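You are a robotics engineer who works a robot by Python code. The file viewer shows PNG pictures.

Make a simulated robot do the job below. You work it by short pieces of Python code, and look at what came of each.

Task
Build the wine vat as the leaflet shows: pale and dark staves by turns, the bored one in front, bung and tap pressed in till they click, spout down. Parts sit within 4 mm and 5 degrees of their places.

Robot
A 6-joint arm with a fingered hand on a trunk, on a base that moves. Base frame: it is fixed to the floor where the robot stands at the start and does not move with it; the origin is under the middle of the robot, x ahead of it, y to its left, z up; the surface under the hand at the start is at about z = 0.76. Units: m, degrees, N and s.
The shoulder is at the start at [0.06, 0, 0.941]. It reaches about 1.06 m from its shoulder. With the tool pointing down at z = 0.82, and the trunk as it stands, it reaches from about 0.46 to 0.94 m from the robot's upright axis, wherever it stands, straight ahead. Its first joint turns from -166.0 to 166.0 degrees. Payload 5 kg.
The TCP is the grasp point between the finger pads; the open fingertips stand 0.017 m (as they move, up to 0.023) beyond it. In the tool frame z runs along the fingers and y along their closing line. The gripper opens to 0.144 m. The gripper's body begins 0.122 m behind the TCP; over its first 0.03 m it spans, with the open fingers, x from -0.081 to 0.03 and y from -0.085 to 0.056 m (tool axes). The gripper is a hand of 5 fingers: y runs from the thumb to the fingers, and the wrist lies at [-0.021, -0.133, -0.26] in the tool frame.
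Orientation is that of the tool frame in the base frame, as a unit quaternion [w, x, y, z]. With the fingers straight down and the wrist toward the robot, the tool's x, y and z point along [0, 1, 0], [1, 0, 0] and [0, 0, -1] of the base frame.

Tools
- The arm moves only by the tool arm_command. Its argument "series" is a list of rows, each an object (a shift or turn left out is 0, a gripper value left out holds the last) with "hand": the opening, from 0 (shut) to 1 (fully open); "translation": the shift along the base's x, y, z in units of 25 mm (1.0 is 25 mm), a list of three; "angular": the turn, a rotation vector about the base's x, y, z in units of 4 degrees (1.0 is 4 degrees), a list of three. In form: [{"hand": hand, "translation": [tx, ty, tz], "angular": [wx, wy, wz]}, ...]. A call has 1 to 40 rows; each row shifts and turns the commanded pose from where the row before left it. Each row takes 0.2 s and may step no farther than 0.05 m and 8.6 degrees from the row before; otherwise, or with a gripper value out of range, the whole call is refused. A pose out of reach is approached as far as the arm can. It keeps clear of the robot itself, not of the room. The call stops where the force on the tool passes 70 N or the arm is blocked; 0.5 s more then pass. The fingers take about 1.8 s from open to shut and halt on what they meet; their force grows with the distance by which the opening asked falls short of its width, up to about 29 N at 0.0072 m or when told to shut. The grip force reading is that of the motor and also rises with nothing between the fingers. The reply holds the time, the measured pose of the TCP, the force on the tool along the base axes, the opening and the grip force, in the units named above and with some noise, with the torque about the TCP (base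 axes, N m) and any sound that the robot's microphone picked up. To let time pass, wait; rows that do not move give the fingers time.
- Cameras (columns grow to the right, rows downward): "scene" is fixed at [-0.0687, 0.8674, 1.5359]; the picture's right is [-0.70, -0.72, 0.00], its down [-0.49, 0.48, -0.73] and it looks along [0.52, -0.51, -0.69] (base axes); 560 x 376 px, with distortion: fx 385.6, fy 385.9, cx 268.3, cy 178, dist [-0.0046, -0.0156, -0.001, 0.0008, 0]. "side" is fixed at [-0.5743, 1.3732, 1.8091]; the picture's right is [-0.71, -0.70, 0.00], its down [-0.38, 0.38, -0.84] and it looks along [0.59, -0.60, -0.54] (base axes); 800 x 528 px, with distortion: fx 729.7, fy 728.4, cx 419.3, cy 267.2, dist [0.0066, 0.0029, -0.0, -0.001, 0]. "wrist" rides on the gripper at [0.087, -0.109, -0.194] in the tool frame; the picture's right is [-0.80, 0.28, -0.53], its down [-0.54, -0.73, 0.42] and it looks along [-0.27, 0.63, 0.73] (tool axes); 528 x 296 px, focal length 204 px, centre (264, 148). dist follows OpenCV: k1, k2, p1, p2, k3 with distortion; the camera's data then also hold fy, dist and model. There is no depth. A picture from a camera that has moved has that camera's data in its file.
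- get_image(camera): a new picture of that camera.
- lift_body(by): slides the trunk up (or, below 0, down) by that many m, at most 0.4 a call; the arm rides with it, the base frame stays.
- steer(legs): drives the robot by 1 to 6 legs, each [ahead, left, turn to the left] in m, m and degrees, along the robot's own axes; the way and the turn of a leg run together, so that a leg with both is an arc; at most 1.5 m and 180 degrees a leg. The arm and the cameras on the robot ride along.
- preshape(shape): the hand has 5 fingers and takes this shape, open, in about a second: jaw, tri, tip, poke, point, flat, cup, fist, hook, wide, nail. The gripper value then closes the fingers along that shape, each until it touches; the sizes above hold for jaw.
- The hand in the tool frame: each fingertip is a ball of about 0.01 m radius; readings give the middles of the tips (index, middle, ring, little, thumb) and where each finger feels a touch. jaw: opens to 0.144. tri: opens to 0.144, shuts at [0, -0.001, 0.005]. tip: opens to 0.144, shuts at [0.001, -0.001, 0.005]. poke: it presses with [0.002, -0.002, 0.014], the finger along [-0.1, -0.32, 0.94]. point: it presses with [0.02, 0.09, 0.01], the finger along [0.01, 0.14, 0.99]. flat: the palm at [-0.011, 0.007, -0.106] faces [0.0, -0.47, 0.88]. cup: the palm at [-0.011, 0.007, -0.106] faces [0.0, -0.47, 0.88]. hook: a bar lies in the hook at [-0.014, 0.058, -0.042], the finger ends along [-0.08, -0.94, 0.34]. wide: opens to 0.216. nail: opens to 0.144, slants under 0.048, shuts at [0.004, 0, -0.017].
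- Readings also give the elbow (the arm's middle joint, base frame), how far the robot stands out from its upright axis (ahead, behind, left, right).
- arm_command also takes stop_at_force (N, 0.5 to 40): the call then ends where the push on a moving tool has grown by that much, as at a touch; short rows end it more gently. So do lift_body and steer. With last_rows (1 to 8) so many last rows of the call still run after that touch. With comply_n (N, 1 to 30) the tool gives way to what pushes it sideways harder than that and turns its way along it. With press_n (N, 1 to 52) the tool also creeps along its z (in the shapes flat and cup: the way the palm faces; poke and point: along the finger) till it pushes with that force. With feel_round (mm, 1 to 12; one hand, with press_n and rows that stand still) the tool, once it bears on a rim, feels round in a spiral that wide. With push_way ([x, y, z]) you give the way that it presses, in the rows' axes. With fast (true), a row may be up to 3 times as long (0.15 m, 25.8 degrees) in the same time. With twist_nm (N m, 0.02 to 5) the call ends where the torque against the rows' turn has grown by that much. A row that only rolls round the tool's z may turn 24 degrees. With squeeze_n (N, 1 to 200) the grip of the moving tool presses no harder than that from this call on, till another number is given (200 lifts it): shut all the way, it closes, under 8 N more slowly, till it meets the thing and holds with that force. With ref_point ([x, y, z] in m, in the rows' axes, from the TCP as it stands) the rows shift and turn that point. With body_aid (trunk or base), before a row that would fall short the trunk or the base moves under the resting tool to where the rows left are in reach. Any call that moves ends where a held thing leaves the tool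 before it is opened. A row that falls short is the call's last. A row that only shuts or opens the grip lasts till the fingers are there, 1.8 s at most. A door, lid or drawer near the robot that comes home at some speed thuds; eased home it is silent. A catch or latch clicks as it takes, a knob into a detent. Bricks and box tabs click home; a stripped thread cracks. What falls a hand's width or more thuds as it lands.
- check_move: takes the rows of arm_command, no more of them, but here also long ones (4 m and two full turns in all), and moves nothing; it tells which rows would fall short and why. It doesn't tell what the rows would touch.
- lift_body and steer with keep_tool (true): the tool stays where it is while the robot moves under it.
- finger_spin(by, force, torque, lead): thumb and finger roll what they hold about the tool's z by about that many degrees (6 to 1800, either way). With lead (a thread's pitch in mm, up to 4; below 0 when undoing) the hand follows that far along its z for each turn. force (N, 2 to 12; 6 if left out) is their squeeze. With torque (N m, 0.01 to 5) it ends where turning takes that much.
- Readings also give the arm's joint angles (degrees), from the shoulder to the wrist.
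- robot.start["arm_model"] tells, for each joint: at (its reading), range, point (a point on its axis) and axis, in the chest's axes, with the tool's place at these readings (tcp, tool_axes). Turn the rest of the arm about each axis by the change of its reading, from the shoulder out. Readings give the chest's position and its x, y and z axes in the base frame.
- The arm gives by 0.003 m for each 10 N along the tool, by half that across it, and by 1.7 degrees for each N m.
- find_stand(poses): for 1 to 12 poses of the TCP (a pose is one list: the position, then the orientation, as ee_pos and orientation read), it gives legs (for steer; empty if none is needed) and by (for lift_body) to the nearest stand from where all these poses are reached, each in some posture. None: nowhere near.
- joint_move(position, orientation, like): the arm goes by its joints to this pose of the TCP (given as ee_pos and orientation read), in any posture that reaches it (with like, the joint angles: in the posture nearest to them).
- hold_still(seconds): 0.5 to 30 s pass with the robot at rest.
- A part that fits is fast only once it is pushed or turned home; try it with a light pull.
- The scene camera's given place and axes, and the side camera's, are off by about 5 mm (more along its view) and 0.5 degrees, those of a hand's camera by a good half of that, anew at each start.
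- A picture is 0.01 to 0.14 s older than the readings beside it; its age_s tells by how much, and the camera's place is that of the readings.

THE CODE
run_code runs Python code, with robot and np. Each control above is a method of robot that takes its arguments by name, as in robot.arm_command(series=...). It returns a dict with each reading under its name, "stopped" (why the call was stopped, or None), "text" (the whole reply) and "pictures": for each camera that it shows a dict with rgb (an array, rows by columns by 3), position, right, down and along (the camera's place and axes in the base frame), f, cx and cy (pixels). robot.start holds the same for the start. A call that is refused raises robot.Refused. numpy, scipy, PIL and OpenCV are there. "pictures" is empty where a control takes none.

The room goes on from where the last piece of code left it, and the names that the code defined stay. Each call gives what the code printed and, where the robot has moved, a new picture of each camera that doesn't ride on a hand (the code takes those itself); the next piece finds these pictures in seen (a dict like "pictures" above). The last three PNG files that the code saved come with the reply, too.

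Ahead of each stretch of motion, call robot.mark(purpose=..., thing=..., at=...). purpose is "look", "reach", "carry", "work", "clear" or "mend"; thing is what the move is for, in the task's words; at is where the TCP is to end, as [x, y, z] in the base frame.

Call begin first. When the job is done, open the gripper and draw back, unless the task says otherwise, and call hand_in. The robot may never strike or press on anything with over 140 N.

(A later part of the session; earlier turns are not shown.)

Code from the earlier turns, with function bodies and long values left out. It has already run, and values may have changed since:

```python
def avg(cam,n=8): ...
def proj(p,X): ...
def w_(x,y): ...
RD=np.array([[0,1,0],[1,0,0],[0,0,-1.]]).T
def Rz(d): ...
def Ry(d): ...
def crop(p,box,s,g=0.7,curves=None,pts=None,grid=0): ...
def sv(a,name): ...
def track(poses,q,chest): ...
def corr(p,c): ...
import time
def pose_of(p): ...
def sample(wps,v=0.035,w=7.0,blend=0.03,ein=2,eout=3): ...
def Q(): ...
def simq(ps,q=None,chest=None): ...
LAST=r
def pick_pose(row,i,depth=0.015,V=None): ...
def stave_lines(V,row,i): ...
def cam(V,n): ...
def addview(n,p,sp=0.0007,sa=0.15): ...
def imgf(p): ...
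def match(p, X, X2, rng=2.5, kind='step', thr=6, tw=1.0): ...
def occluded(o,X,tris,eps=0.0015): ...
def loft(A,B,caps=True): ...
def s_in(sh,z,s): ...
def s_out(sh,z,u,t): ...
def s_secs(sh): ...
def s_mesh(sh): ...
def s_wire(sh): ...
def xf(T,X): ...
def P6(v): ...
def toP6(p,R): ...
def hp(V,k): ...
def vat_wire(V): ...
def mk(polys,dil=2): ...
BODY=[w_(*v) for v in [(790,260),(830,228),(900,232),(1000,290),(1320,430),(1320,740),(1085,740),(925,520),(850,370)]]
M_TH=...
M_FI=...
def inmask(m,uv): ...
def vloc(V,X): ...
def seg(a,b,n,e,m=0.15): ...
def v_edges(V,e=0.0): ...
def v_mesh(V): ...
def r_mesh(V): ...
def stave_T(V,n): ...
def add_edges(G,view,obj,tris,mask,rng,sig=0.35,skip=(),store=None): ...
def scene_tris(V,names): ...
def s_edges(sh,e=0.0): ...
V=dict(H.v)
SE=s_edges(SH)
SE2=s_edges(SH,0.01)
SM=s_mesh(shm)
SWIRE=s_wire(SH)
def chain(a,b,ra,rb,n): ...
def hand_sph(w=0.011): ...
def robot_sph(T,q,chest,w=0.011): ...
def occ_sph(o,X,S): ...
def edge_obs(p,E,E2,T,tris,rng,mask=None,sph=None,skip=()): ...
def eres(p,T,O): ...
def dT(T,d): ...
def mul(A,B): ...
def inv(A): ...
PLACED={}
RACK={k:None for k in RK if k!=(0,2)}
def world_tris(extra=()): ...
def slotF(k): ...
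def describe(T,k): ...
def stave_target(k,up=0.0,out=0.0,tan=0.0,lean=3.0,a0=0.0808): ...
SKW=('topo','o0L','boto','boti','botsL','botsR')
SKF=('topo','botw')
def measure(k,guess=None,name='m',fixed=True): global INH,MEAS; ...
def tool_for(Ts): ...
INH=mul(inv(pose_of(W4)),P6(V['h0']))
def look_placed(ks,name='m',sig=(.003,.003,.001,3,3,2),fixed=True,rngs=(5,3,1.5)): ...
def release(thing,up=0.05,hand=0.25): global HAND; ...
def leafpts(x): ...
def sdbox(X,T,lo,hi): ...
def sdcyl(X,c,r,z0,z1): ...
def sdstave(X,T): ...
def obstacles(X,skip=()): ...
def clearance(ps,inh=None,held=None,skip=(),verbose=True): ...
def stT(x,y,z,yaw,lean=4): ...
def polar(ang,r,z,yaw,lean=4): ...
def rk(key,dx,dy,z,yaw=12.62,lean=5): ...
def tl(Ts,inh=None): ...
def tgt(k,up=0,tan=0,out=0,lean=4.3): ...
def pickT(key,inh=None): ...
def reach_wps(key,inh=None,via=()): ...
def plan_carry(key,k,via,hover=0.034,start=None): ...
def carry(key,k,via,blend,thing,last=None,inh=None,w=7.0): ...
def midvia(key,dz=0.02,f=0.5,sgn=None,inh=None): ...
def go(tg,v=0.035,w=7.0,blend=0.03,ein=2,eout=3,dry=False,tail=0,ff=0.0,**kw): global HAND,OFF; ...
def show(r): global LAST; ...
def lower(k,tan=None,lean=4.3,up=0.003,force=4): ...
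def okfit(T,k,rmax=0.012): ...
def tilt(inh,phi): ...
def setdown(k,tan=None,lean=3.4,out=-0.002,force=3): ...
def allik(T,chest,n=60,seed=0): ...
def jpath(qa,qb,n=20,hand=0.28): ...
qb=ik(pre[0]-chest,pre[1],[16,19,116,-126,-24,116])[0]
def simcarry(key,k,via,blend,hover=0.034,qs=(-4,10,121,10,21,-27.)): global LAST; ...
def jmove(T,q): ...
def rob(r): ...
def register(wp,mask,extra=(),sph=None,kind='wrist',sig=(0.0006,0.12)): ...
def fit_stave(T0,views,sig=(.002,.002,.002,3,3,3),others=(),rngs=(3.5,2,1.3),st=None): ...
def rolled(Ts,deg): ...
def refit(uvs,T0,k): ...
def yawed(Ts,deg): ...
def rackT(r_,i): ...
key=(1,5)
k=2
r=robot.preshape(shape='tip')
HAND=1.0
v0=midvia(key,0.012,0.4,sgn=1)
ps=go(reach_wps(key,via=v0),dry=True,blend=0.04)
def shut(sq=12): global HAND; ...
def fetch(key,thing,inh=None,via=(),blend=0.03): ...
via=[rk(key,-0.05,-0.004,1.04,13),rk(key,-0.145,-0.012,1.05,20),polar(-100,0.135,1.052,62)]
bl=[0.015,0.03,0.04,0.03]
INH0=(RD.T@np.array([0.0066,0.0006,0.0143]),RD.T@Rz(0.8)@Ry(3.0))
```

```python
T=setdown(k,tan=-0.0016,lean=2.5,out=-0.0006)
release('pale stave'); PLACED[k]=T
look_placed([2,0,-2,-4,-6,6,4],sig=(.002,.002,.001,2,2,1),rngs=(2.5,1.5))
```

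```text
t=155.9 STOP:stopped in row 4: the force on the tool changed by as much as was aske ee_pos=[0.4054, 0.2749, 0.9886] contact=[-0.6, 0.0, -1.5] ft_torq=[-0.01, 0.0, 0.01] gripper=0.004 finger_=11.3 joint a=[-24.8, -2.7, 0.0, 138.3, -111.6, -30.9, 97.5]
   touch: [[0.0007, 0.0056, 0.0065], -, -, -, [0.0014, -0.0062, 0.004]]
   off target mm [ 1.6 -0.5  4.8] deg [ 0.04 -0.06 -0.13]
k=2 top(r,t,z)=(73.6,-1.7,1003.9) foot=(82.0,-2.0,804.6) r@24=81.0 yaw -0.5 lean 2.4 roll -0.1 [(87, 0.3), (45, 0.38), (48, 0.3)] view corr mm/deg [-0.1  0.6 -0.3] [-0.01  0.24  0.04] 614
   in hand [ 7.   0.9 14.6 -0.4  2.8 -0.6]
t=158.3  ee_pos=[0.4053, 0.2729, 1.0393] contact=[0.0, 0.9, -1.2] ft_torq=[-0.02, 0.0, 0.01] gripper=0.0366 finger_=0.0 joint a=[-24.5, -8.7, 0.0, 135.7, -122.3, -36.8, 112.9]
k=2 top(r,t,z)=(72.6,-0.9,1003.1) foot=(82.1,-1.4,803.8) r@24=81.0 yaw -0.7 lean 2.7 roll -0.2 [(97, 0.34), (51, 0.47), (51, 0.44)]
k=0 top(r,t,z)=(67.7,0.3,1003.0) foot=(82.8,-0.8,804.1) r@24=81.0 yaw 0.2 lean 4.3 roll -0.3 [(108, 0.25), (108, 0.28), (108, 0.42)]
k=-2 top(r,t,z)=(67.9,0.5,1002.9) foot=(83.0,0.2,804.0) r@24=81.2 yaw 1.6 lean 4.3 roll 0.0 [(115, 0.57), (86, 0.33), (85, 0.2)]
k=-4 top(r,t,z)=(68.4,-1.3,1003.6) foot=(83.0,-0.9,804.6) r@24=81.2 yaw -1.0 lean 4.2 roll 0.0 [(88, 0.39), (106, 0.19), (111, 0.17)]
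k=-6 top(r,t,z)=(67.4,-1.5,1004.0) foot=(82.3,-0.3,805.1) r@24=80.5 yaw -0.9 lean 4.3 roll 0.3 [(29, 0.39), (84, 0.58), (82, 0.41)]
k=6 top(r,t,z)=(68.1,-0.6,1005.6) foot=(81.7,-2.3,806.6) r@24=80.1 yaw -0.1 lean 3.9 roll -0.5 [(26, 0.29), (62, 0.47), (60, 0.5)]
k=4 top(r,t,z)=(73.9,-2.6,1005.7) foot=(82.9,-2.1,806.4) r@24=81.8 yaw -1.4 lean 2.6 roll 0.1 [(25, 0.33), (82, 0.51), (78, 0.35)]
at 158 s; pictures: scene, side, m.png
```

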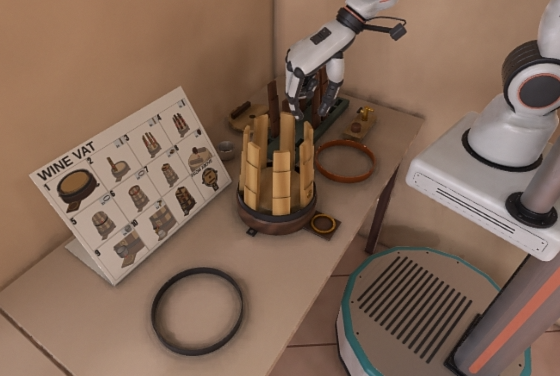

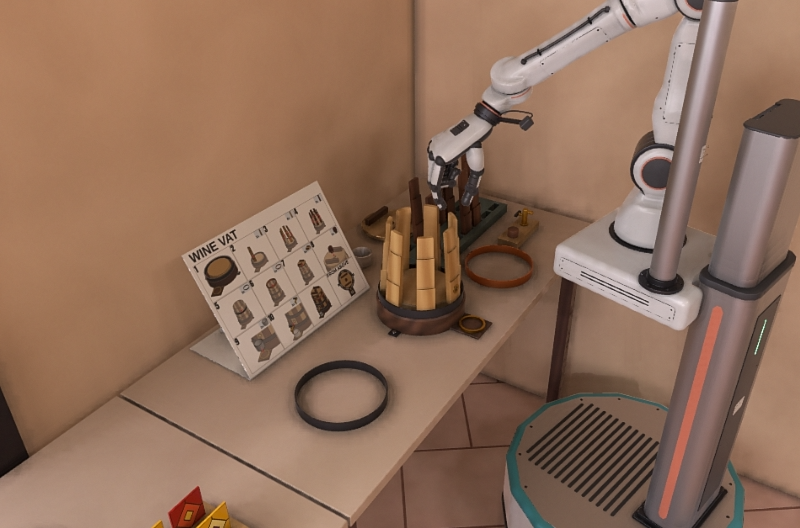

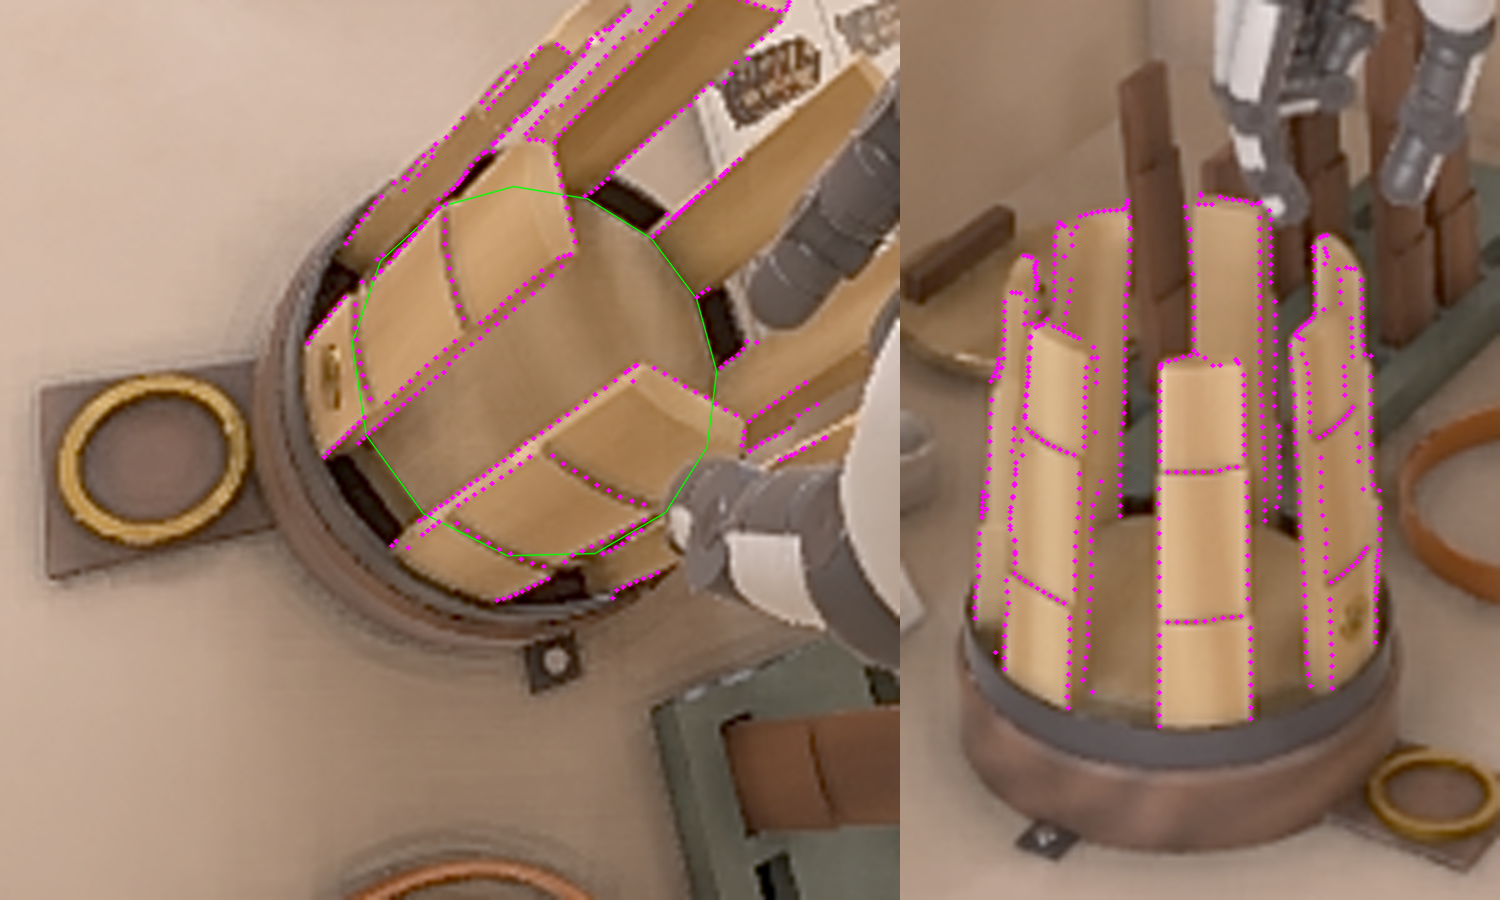

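```python
TT={0:-0.0009,2:-0.0015,4:-0.0022,6:-0.0011,-6:-0.0009,-4:-0.0009,-2:0.0}
def mkplaced(k,t,rf,lean,zf):
    R=Ry(lean); return mul(slotF(k),(np.array([-rf,t,zf])+R@[0,0,0.1995],R))
for kk,rf,ln,zf in ((0,.0827,4.4,.8039),(2,.0821,2.7,.8038),(4,.0826,2.6,.8052),(6,.083,4.3,.8055),(-6,.0828,4.35,.8049),(-4,.0828,4.2,.8043),(-2,.0829,4.4,.8039)): PLACED[kk]=mkplaced(kk,TT[kk],rf,ln,zf)
def wrap(k): return (k+6)%14-6
def gap_t(k): return (TT[wrap(k-1)]+TT[wrap(k+1)])/2
def hoverD(k): return tgt(k,0.043,gap_t(k),0.022,2.0)
def simcarry(key,k,via,blend,last,qs=(-4,10,121,10,21,-27.)):
    global LAST
    T=pickT(key); keep=dict(RACK); RACK.pop(key)
    q=track([(T[0]+[0,0,.06],T[1]),T],np.array(qs,float),np.array(LAST['chest position']))[-1][0]
    L0=LAST; LAST=dict(LAST); LAST['joint angles']=list(np.insert(q,2,0))
    ps=sample([(a[0],a[1],0.0) for a in [T,(T[0]+rackT(*key)[1][:,2]*0.042,T[1])]+[tl(x) for x in via]+[tl(last)]],blend=blend,ein=3)
    print(simq(ps)); clearance(ps,INH0); LAST=L0; RACK.clear(); RACK.update(keep)
def hand_sph(w=0.011):
    h=w/2+0.009;S=[]
    S+=chain([0.001,h,0.005],[0.006,h*.7+0.035,-0.045],.0095,.0135,7)+chain([0.006,h*.7+0.035,-0.045],[0.011,0.045,-0.10],.0135,.014,5)
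    S+=chain([0,-h,0.005],[0,-h*.7-0.035,-0.05],.012,.017,7)+chain([0,-h*.7-0.035,-0.05],[0,-0.04,-0.11],.02,.027,5)
    for x in (-0.012,-0.036,-0.055): S+=chain([x,-0.005,-0.07],[x,0.028,-0.055],.011,.013,4)
    for x in (0.0,-0.045): S+=chain([x,0.03,-0.12],[x*.5-0.01,-0.085,-0.2],.03,.04,6)
    S+=chain([-0.02,-0.085,-0.2],[-0.021,-0.133,-0.26],.042,.045,3)+[[0.087,-0.109,-0.2,0.028]]
    return np.array(S)
key=(0,3);k=5
v0=midvia(key,0.012,0.4,sgn=1)
ps=go(reach_wps(key,via=v0),dry=True,blend=0.04); clearance(ps)
via=[rk(key,-0.065,0.01,1.04,22),rk((0,0),-0.085,-0.01,1.056,100,2),polar(-47,0.122,1.056,136,2)]; bl=[0.015,0.04,0.03,0.015]
simcarry(key,k,via,bl,hoverD(k),qs=qb)
```

```text
n=14 err=0.0000 minsv=0.031 margin=11 maxstep=7 end=[   4.   14.  123. -135.  -16.  130.]
p2:25 p2:24 p2:27 p4:32 p4:58 r00:83 r00:73 r00:73 r03:84 r03:64 r03:53 r03:27 r03:10 r03:9 r03:8
n=24 err=0.0000 minsv=0.031 margin=18 maxstep=10 end=[ -20.   34.   81. -115. -105.   84.]
r04:25/rack:-16 r04:25/rack:-9 r04:25/rack:6 r04:37/r04:16 r04:53/r04:31 r04:75/r04:50 r04:90/r04:61 r04:103/rack:64 r00:110/rack:65 r00:102/rack:66 r00:96/rack:66 r00:91/rack:67 r00:88/rack:68 r00:86/r00:59 r00:87/r00:49 r00:88/r00:41 r00:88/r00:37 p4:81/r00:28 p4:69/r00:18 p4:57/r00:7 p4:46/r00:18 p4:36/r00:29 p4:27/p4:24 p4:20/p4:12 p4:19/p4:7
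at 158 s; pictures: none, as the robot has not moved
```

```python
via=[rk(key,-0.065,0.01,1.04,22),polar(-75,0.165,1.056,95,2),polar(-62,0.122,1.056,120,2),polar(-45,0.115,1.052,136,2)]; bl=[0.015,0.04,0.03,0.015,0.01]
simcarry(key,k,via,bl,hoverD(k),qs=qb)
```

```text
n=24 err=0.0000 minsv=0.031 margin=17 maxstep=9 end=[ -20.   34.   81. -115. -105.   84.]
r04:25/rack:-16 r04:25/rack:-9 r04:25/rack:6 r04:37/r04:16 r04:53/r04:31 r04:77/r04:52 r04:95/rack:63 r04:110/rack:65 r00:102/rack:65 r00:93/rack:66 r00:87/rack:67 r00:83/r00:66 r00:83/r00:53 r00:85/r00:44 p4:86/r00:42 p4:73/r00:41 p4:62/r00:36 p4:52/r00:29 p4:43/r00:25 p4:35/r00:30 p4:30/p4:26 p4:26/p4:22 p4:23/p4:20 p4:20/p4:10 p4:19/p4:7
at 158 s; pictures: none, as the robot has not moved
```

```python
def hoverD(k): return tgt(k,0.043,gap_t(k),0.026,2.0)
via[-1]=polar(-45,0.118,1.052,136,2)
fetch(key,'dark stave',via=v0,blend=0.04)
T=carry(key,k,via,bl,'dark stave',last=hoverD(k)); print(LAST['fingertips'])
```

```text
t=162.2  ee_pos=[0.604, 0.0217, 0.9533] contact=[-0.3, -0.2, 0.2] ft_torq=[0.01, 0.04, 0.02] gripper=0.0342 finger_=0.1 joint a=[3.0, 14.0, 0.0, 122.6, -138.1, -15.7, 133.5]
   off target mm [2.7 2.1 2.1] deg [-0.43 -0.06  0.21]
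t=163.9  ee_pos=[0.604, 0.0222, 0.953] contact=[-1.1, 0.2, -0.3] ft_torq=[-0.03, 0.02, -0.03] gripper=0.0051 finger_=12.1 joint a=[3.0, 14.0, 0.0, 122.6, -138.1, -15.7, 133.5]
   mean force: [0.22, -0.11, 0.25] | touch: [[0.0013, 0.0039, 0.0058], -, -, -, [-0.0005, -0.0078, 0.0037]]
t=169.8  ee_pos=[0.5243, 0.2799, 1.0319] contact=[0.6, -0.6, -0.2] ft_torq=[0.04, 0.05, 0.01] gripper=0.0051 finger_=12.3 joint a=[-19.7, 34.6, 0.0, 80.5, -114.5, -106.2, 85.1]
   touch: [[0.001, 0.0042, 0.0059], -, -, -, [-0.0008, -0.007, 0.0041]]
   off target mm [ 0.8 -2.5 -2.4] deg [-0.31  0.39  0.01]
k=5 top(r,t,z)=(105.7,-3.4,1043.1) foot=(113.5,4.9,843.9) r@24=112.6 yaw -1.7 lean 2.3 roll 2.3 [(85, 0.28), (63, 0.48), (63, 0.54)] view corr mm/deg [ 0.7 -0.1 -0.4] [-0.02 -0.08 -0.13] 544
   in hand [ 4.8 -1.9 12.8 -0.8  3.5  1.8]
[[0.0026, 0.0108, 0.0059], [-0.0122, -0.0024, -0.0829], [-0.0365, -0.0058, -0.0934], [-0.0527, -0.0068, -0.0998], [0.0011, -0.016, 0.0042]]
at 170 s; pictures: scene, side, m.png
```

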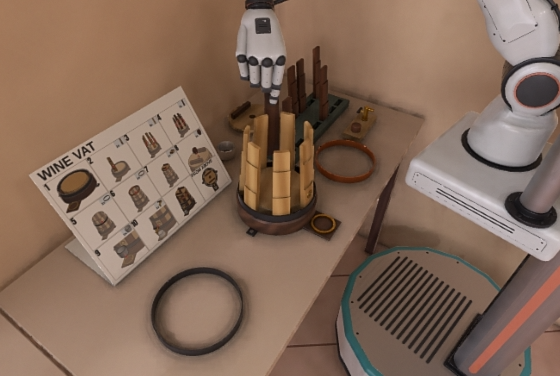

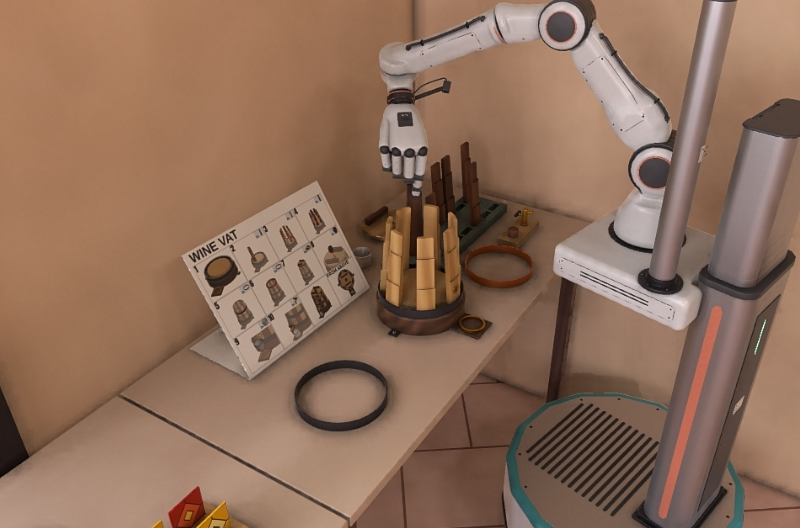

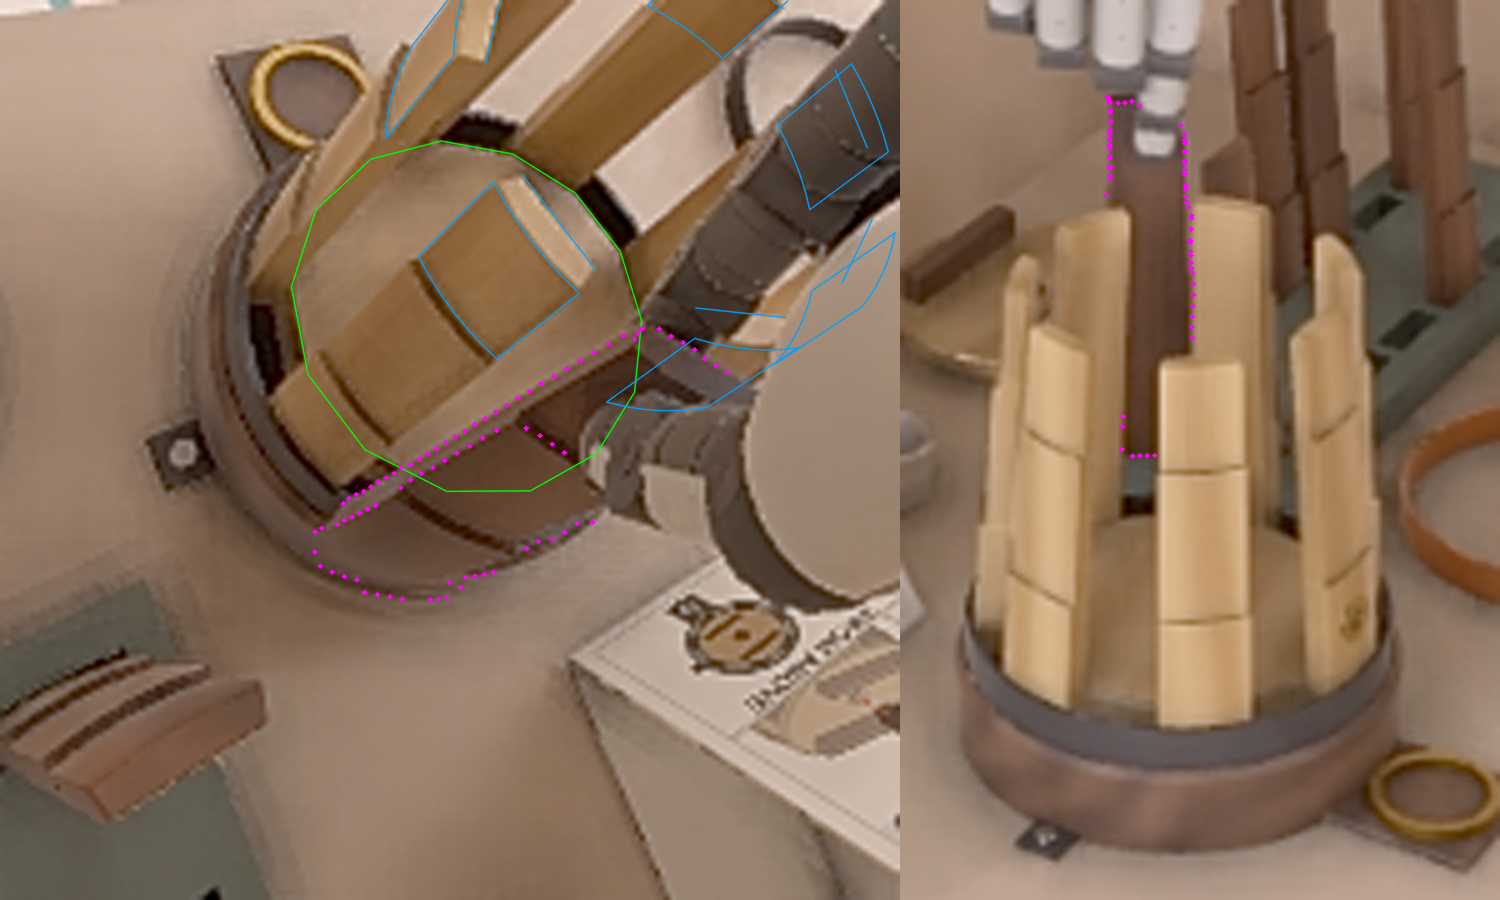

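```python
def checkfit(T,box=(180,165,290,255),g=0.45):
    wp=avg('wrist',8); pw,d,n=register(wp,M_FI,[T])
    sv(np.vstack([crop(pw,box,10,g)[100:850],crop(pw,box,10,g,[xf(T,c) for c in SWIRE])[100:850]]),'a.png')
checkfit(T)
```

```text
at 170 s; pictures: a.png
```

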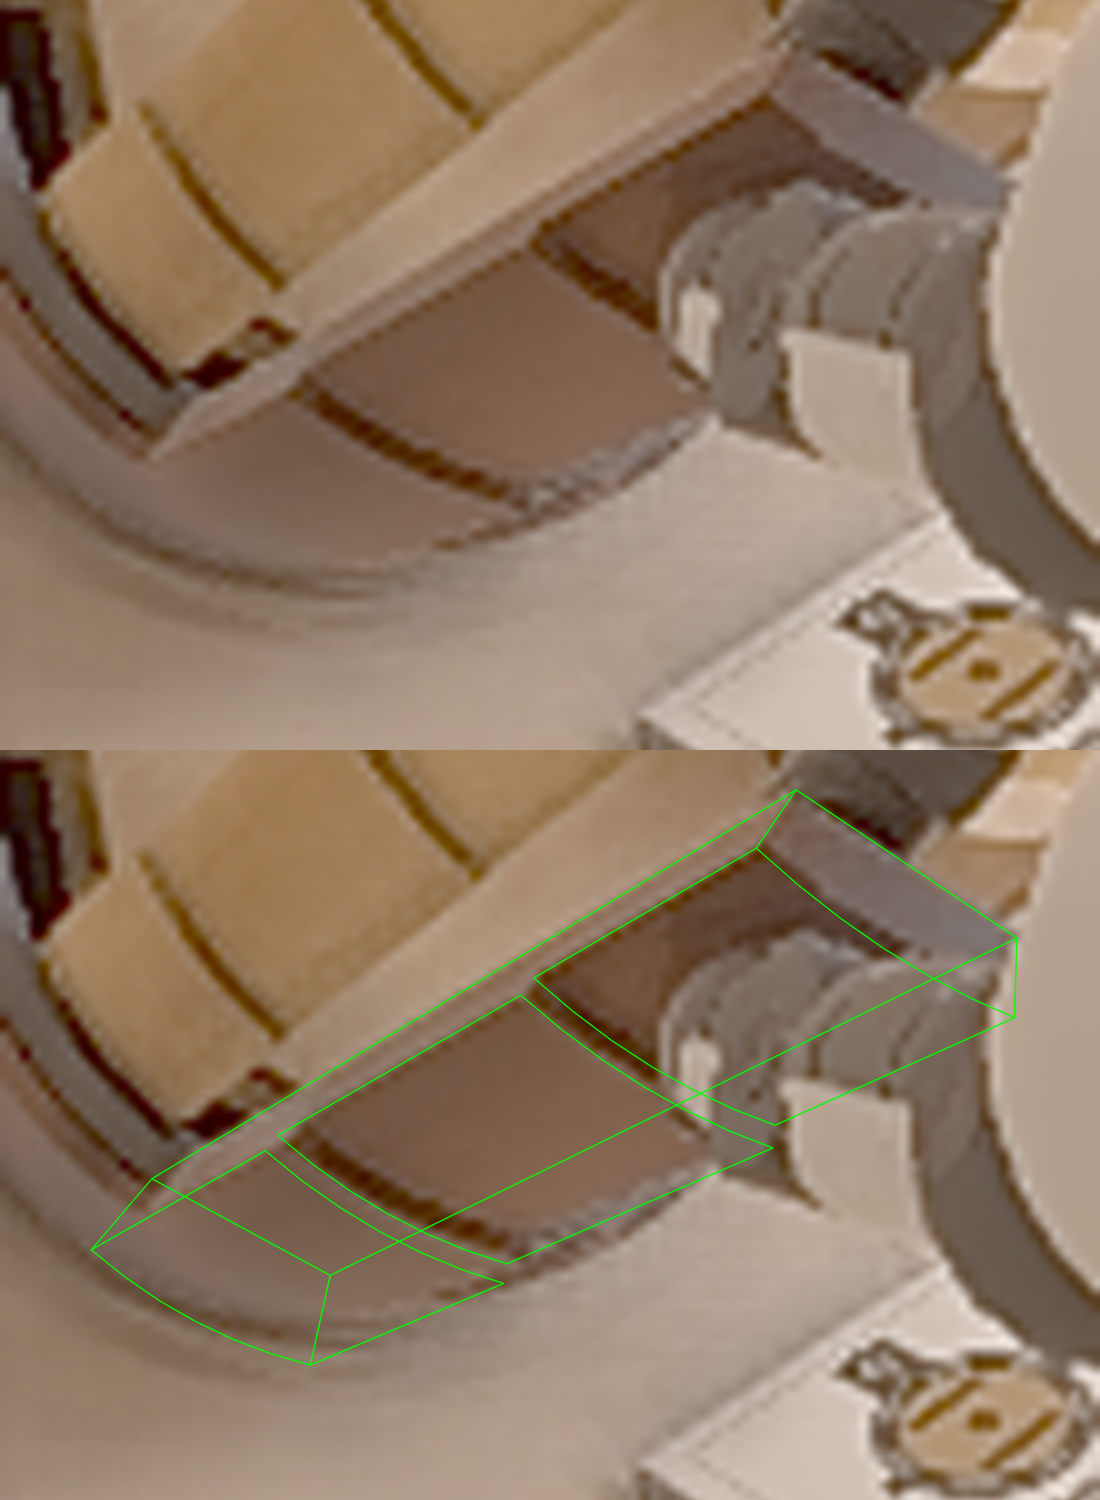

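```python
def score(p,T,mask,skip=SKW):
    tris=xf(T,SM);s=0
    for kk in SE:
        if kk in skip: continue
        X=xf(T,SE[kk]);kind='valley' if kk in('l1','l2') else 'step'
        m,n,good,b=match(p,X,xf(T,SE2[kk]),1.2,kind,3)
        good&=~occluded(p['position'],X,tris,0.002 if kind=='step' else 0.006)&~inmask(mask,m)
        e=np.linalg.norm(m-proj(p,X),axis=1)
        s+=(good*np.minimum(b,20)/20*np.exp(-(e/0.6)**2)).sum()*(3 if kind=='valley' else 1)
    return s
def multistart(pw,T0,mask,span=(-2,-1,0,1,2)):
    C=[]
    for a in span:
        for b in span:
            T1=dT(T0,np.array([0,0,0,a,b,0.]))
            T1,_=fit_stave(T1,[(pw,mask,None,SKW)],(.0012,.002,.002,2,2,3),rngs=(2.5,1.5))
            C.append((score(pw,T1,mask),T1))
    C.sort(key=lambda c:-c[0]); return C
def measure(k,guess=None,name='m',fixed=True,span=(-2,-1,0,1,2),nb=False):
    global INH,MEAS
    wp=avg('wrist',6);Tt=pose_of(wp);T0=mul(Tt,guess or INH)
    S=robot_sph(Tt,Q(),np.array(LAST['chest position']))
    pw,d,n=register(wp,M_FI,[T0]); T0=mul(pose_of(corr(pw,-V['wrist'])),guess or INH)
    C=multistart(pw,T0,M_TH,span); T1=C[0][1]
    pw,d,n=register(wp,M_FI,[T1]); Tc=pose_of(corr(pw,-V['wrist']))
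    views=[(pw,M_TH,None,SKW)]
    if fixed: views+=[(corr(avg(c,4),V[c]),None,S,SKF) for c in ('side','scene')]
    st=[];T,info=fit_stave(T1,views,rngs=(1.3,1.2),st=st)
    INH=mul(inv(Tc),T); MEAS=(Tt,Tc,T)
    print(describe(T,k),info,'corr',np.round(d[:3]*1e3,1),np.round(np.degrees(d[3:]),2),'score',round(C[0][0]),round(C[len(C)//2][0]))
    print('   in hand',np.round(toP6(RD@INH[0]*1e3,RD@INH[1]),1))
    if nb:
        for kk in (wrap(k-1),wrap(k+1)):
            T0=PLACED.pop(kk); vw=[(pw,M_FI,None,SKW+('botw',))]+[(v[0],None,S,SKF+('boto','boti')) for v in views[1:]]
            T2,info=fit_stave(T0,vw,(.003,.002,.001,1.5,2,1),others=[T],rngs=(4,2.5,1.3)); PLACED[kk]=T2; print('   nb',describe(T2,kk),info)
    cv=[(xf(T,c),(0,255,0)) for c in SWIRE[:4]]
    a=crop(pw,(160,130,310,270),6,0.5,cv+[(c,(0,160,255)) for P_ in PLACED.values() for c in [xf(P_,SWIRE[0]),xf(P_,SWIRE[5])]])
    if fixed: a=np.hstack([a,crop(views[1][0],(370,180,475,320),6,0.55,None,st[1][:,3:5])])
    sv(a,name+'.png'); return T
t=time.time();T=measure(k,INH0);print(time.time()-t)
```

```text
k=5 top(r,t,z)=(106.3,-2.7,1044.5) foot=(108.4,2.8,845.0) r@24=108.1 yaw 0.5 lean 0.6 roll 1.6 [(87, 0.27), (61, 0.48), (61, 0.48)] corr [ 0.7 -0.1 -0.4] [-0.01 -0.08 -0.13] score 87 63
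   in hand [ 4.2 -1.2 14.2  1.4  1.8  1.1]
16.083258390426636
at 170 s; pictures: m.png
```

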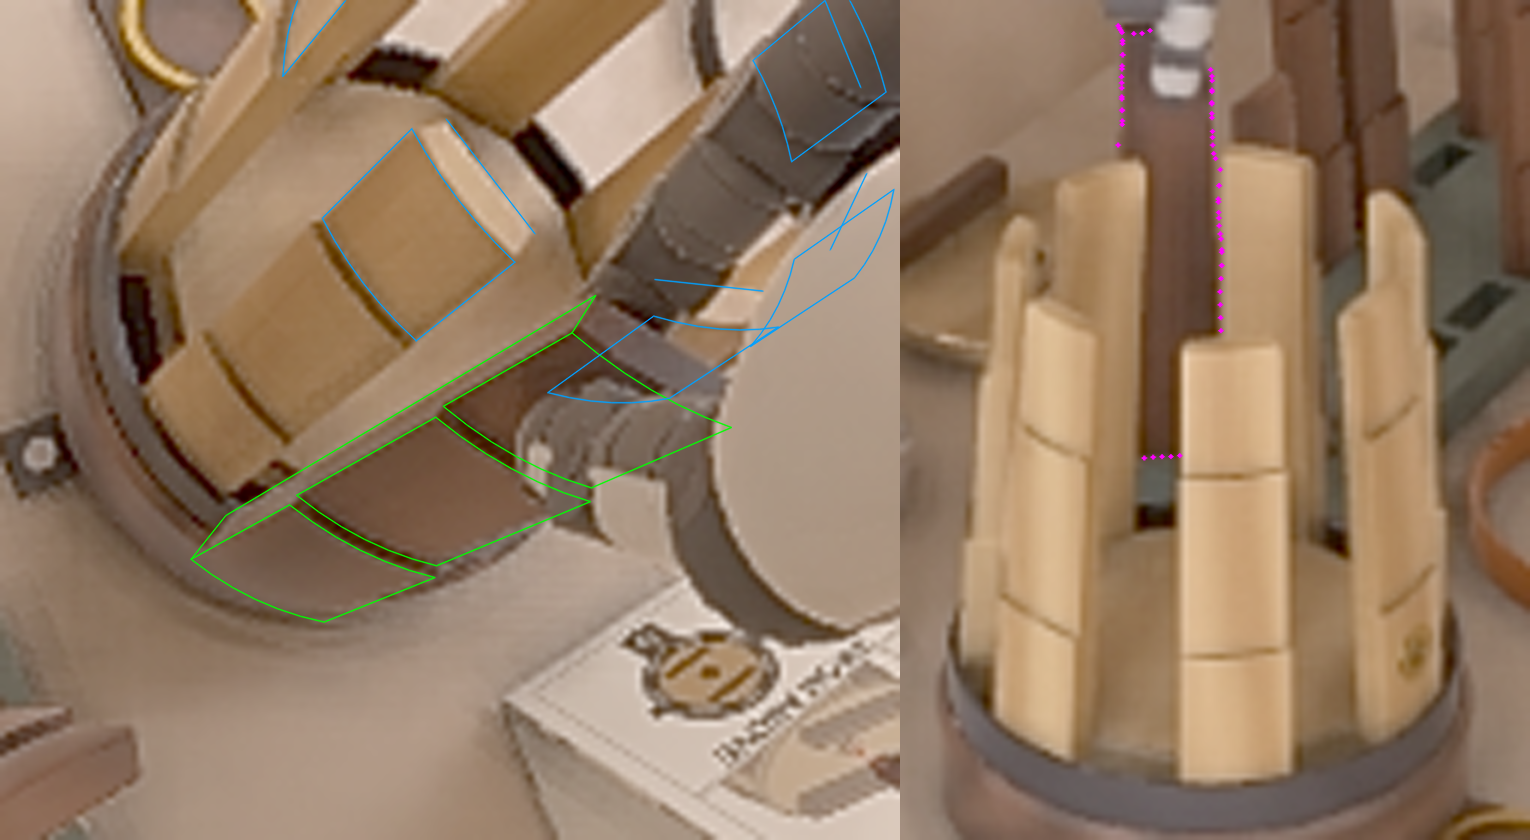

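```python
gt=gap_t(k)
go([tool_for(tgt(k,0.037,gt,0.016,1.5)),tool_for(tgt(k,0.030,gt,0.006,1.8))],v=0.007,w=1.5,ein=1,eout=1,blend=0.004,stop_at_force=3,ff=0.5)
T=measure(k,span=(-1,0,1),nb=True)
```

```text
t=171.4  ee_pos=[0.5049, 0.2934, 1.02] contact=[0.5, 0.2, -1.2] ft_torq=[0.01, -0.03, 0.01] gripper=0.0051 finger_=12.3 joint a=[-21.5, 31.8, 0.0, 86.2, -116.7, -99.4, 81.3]
   touch: [[0.0009, 0.0045, 0.0058], -, -, -, [-0.0004, -0.0074, 0.0038]]
   off target mm [ 0.  -0.8  1. ] deg [-0.02  0.38 -0.14]
k=5 top(r,t,z)=(84.1,-0.5,1034.2) foot=(87.4,-0.6,834.8) r@24=87.0 yaw 0.8 lean 1.0 roll -0.0 [(73, 0.27), (35, 0.25), (41, 0.41)] corr [ 0.4  0.2 -0.3] [ 0.03 -0.04 -0.06] score 79 73
   in hand [ 3.6 -0.6 14.6  2.3  1.1  0.8]
   nb k=4 top(r,t,z)=(74.0,-2.6,1005.0) foot=(83.2,-1.8,805.7) r@24=82.1 yaw 0.0 lean 2.7 roll 0.2 [(72, 0.36), (84, 0.28), (80, 0.31)]
   nb k=6 top(r,t,z)=(68.6,-0.3,1004.3) foot=(82.5,-1.4,805.2) r@24=80.8 yaw 0.5 lean 4.0 roll -0.3 [(15, 0.39), (62, 0.23), (51, 0.18)]
at 171 s; pictures: scene, side, m.png
```

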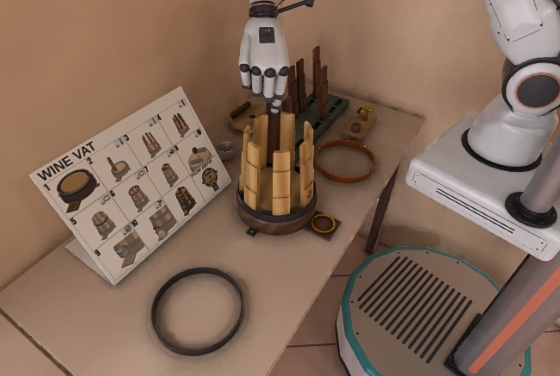

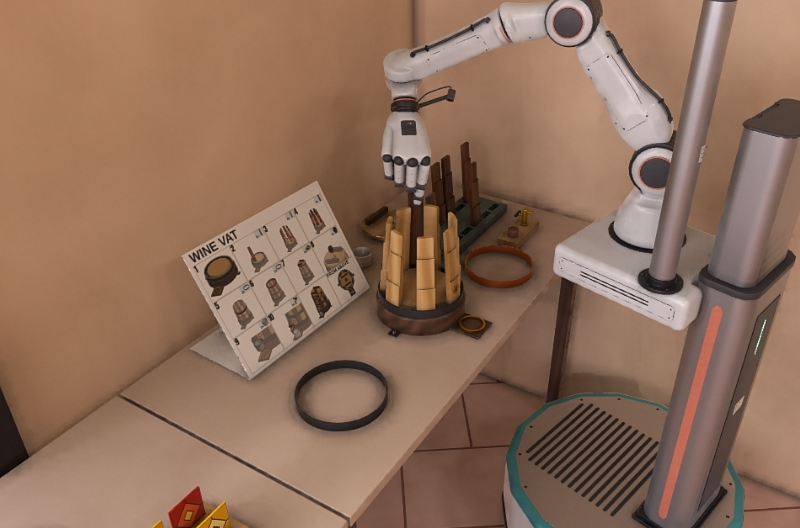

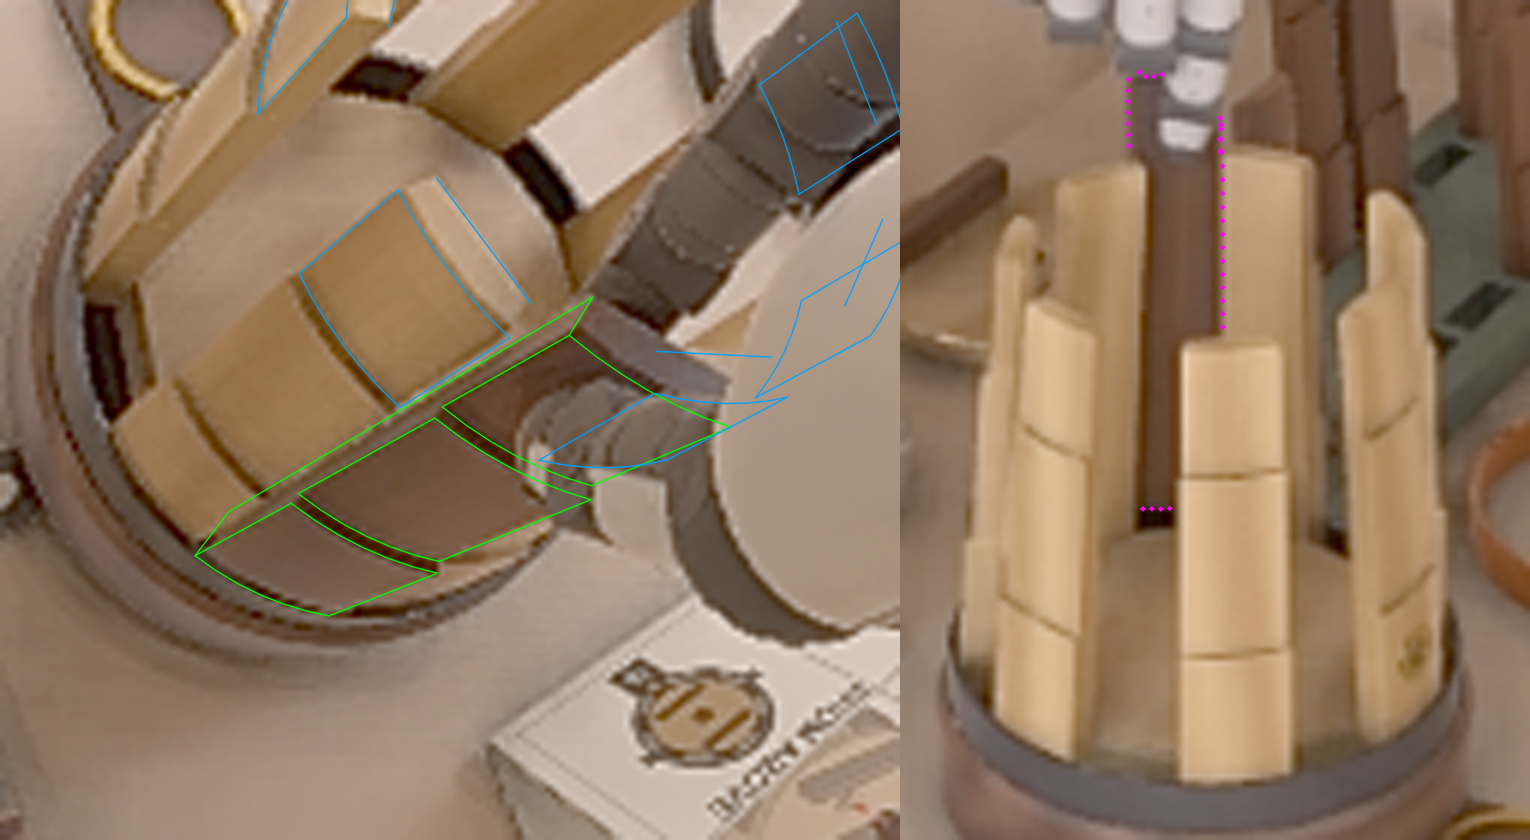

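```python
def wedge(k,gt=None,up=0.003,force=5,lean=2.8):
    gt=gap_t(k) if gt is None else gt
    r=go([tool_for(tgt(k,0.026,gt,-0.0005,2.0)),tool_for(tgt(k,up,gt,0,lean))],v=0.005,w=1.5,ein=0,eout=1,blend=0.001,stop_at_force=force,ff=0.3)
    return measure(k,span=(-1,0,1),nb=True)
T=wedge(k)
```

```text
t=173.4  ee_pos=[0.4988, 0.3007, 0.9915] contact=[-0.1, -0.6, 1.6] ft_torq=[-0.04, 0.03, -0.02] gripper=0.0051 finger_=12.0 joint a=[-22.7, 32.0, 0.0, 89.7, -119.7, -92.3, 78.0]
   touch: [[0.0006, 0.0042, 0.0065], -, -, -, [0.0001, -0.0068, 0.0043]]
   off target mm [-0.4 -0.2  1.3] deg [ 0.31 -0.06 -0.16]
k=5 top(r,t,z)=(73.0,-0.7,1005.2) foot=(83.5,-1.3,805.9) r@24=82.3 yaw -0.2 lean 3.0 roll -0.2 [(42, 0.28), (16, 0.09), (19, 0.35)] corr [ 0.1  1.2 -0.4] [ 0.11  0.09 -0.1 ] score 75 74
   in hand [ 4.7 -0.  13.2  2.3  1.4  0.8]
   nb k=4 top(r,t,z)=(73.9,-2.2,1005.5) foot=(83.0,-2.0,806.2) r@24=81.9 yaw -0.5 lean 2.6 roll 0.0 [(66, 0.17), (76, 0.47), (65, 0.23)]
   nb k=6 top(r,t,z)=(73.3,-1.8,1005.0) foot=(82.9,-1.8,805.7) r@24=81.8 yaw 0.2 lean 2.8 roll -0.0 [(22, 0.38), (61, 0.21), (67, 0.15)]
at 173 s; pictures: scene, side, m.png
```

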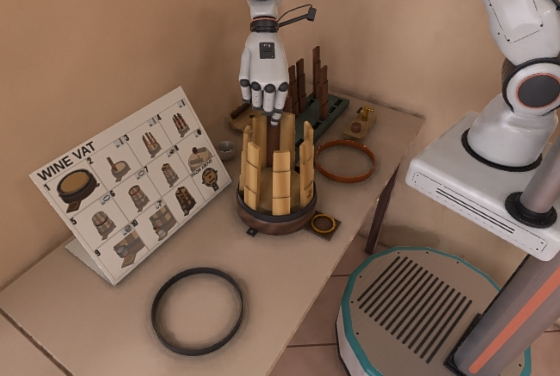

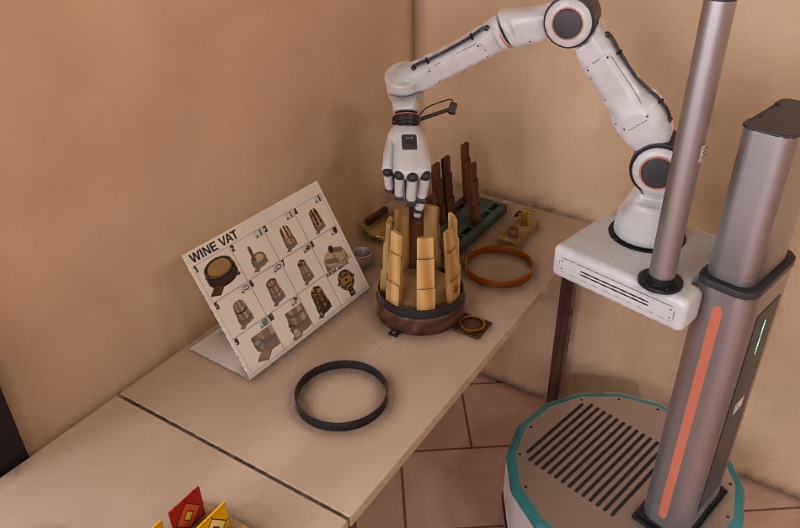

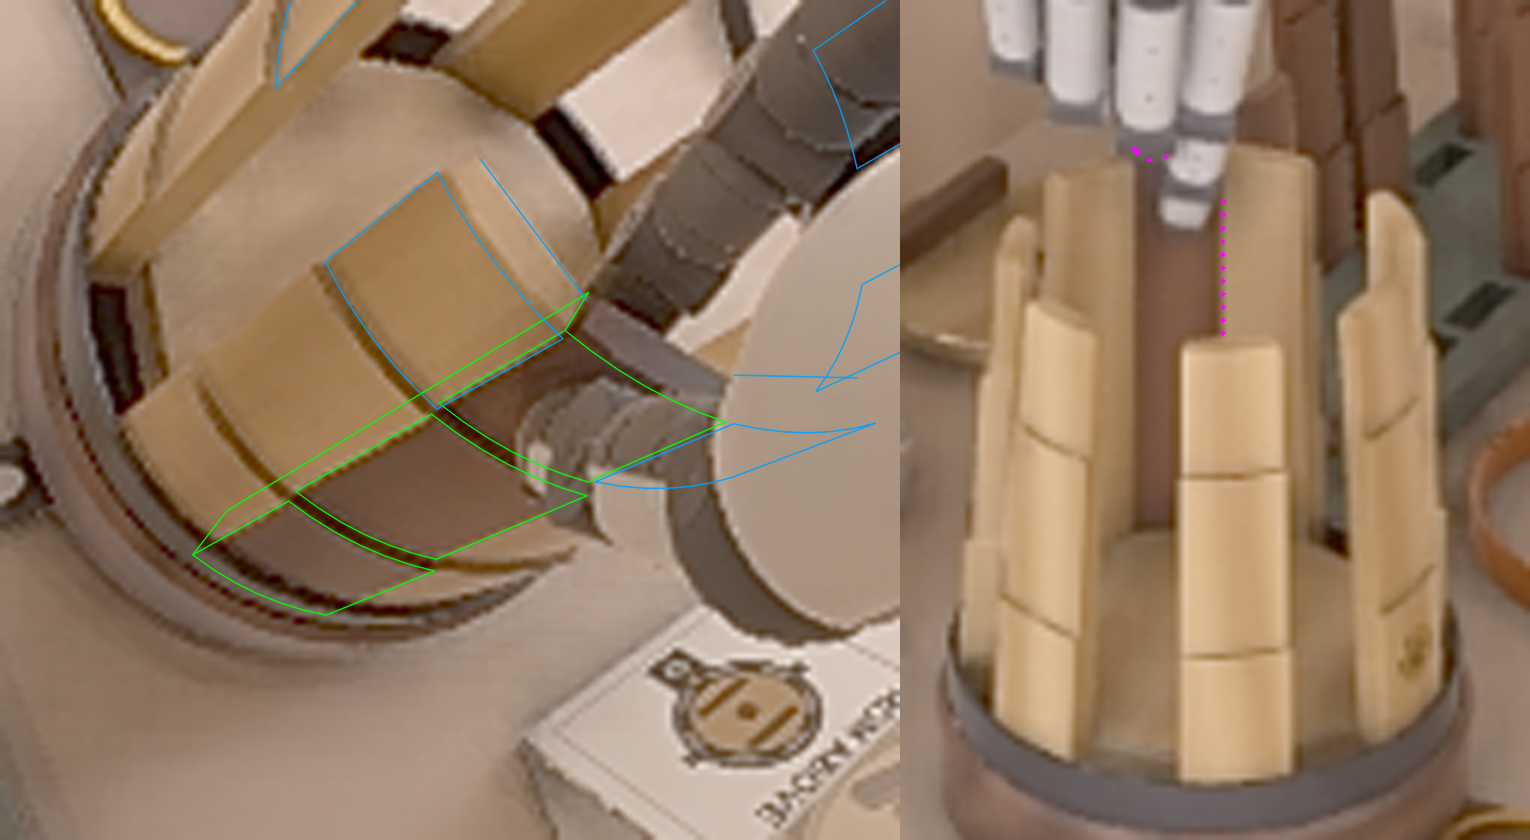

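```python
release('dark stave'); PLACED[k]=T
M_OPEN=mk([BODY,[w_(*v) for v in [(800,250),(700,330),(640,420),(655,455),(700,440),(760,400),(700,490),(690,525),(620,518),(604,550),(620,590),(700,620),(750,630),(925,520)]]])
look_placed([5,4,6],sig=(.002,.002,.001,1.5,1.5,1),rngs=(2.5,1.5))
TT[6]=-0.0016;TT[4]=-0.0021
INH0=(RD.T@np.array([0.0052,0.0,0.0143]),RD.T@Rz(1.2)@Ry(2.2))
key=(0,4);k=3
v0=midvia(key,0.012,0.4,sgn=1)
ps=go(reach_wps(key,via=v0),dry=True,blend=0.04); clearance(ps)
via=[rk(key,-0.065,0.01,1.04,22),polar(-88,0.15,1.056,85,2)]; bl=[0.015,0.04,0.03]
simcarry(key,k,via,bl,hoverD(k),qs=qb)
```

```text
t=176.0  ee_pos=[0.4971, 0.3004, 1.0415] contact=[0.5, -0.5, 0.3] ft_torq=[0.03, 0.0, -0.02] gripper=0.0352 finger_=0.1 joint a=[-22.9, 28.3, 0.0, 87.8, -117.7, -98.3, 83.6]
k=5 top(r,t,z)=(73.8,-1.2,1003.8) foot=(82.9,-2.4,804.5) r@24=81.8 yaw -0.7 lean 2.6 roll -0.4 [(58, 0.4), (56, 0.4), (60, 0.32)]
k=4 top(r,t,z)=(74.3,-2.3,1005.2) foot=(83.0,-2.0,805.9) r@24=82.0 yaw -0.7 lean 2.5 roll 0.0 [(75, 0.16), (84, 0.5), (85, 0.35)]
k=6 top(r,t,z)=(74.1,-1.1,1005.0) foot=(82.6,-2.0,805.7) r@24=81.6 yaw 0.2 lean 2.4 roll -0.2 [(30, 0.45), (60, 0.25), (69, 0.17)]
n=23 err=0.0000 minsv=0.040 margin=24 maxstep=7 end=[  10.   17.  120. -129.  -20.  121.]
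p5:25 p5:27 p4:24 p4:23 p4:27 p4:38 p4:52 p4:69 r00:71 r00:70 r00:69 r00:69 r00:75 r00:86 r11:93 r04:82 r04:73 r04:66 r04:60 r04:52 r04:26 r04:10 r04:9 r04:8
n=17 err=0.0000 minsv=0.040 margin=18 maxstep=6 end=[ -15.    4.  124. -116.  -61.   92.]
r14:29/rack:-16 r14:33/rack:-10 r14:42/rack:6 r14:63/rack:27 r14:95/rack:42 r13:123/rack:59 r13:136/rack:67 r00:141/rack:69 r00:123/rack:72 r00:110/rack:74 r00:102/rack:77 r00:100/r00:80 p4:96/r00:72 p4:76/r00:74 p4:55/p2:59 p4:36/p2:35 p4:25/p2:19 p4:21/p2:12
at 176 s; pictures: scene, side, m.png
```

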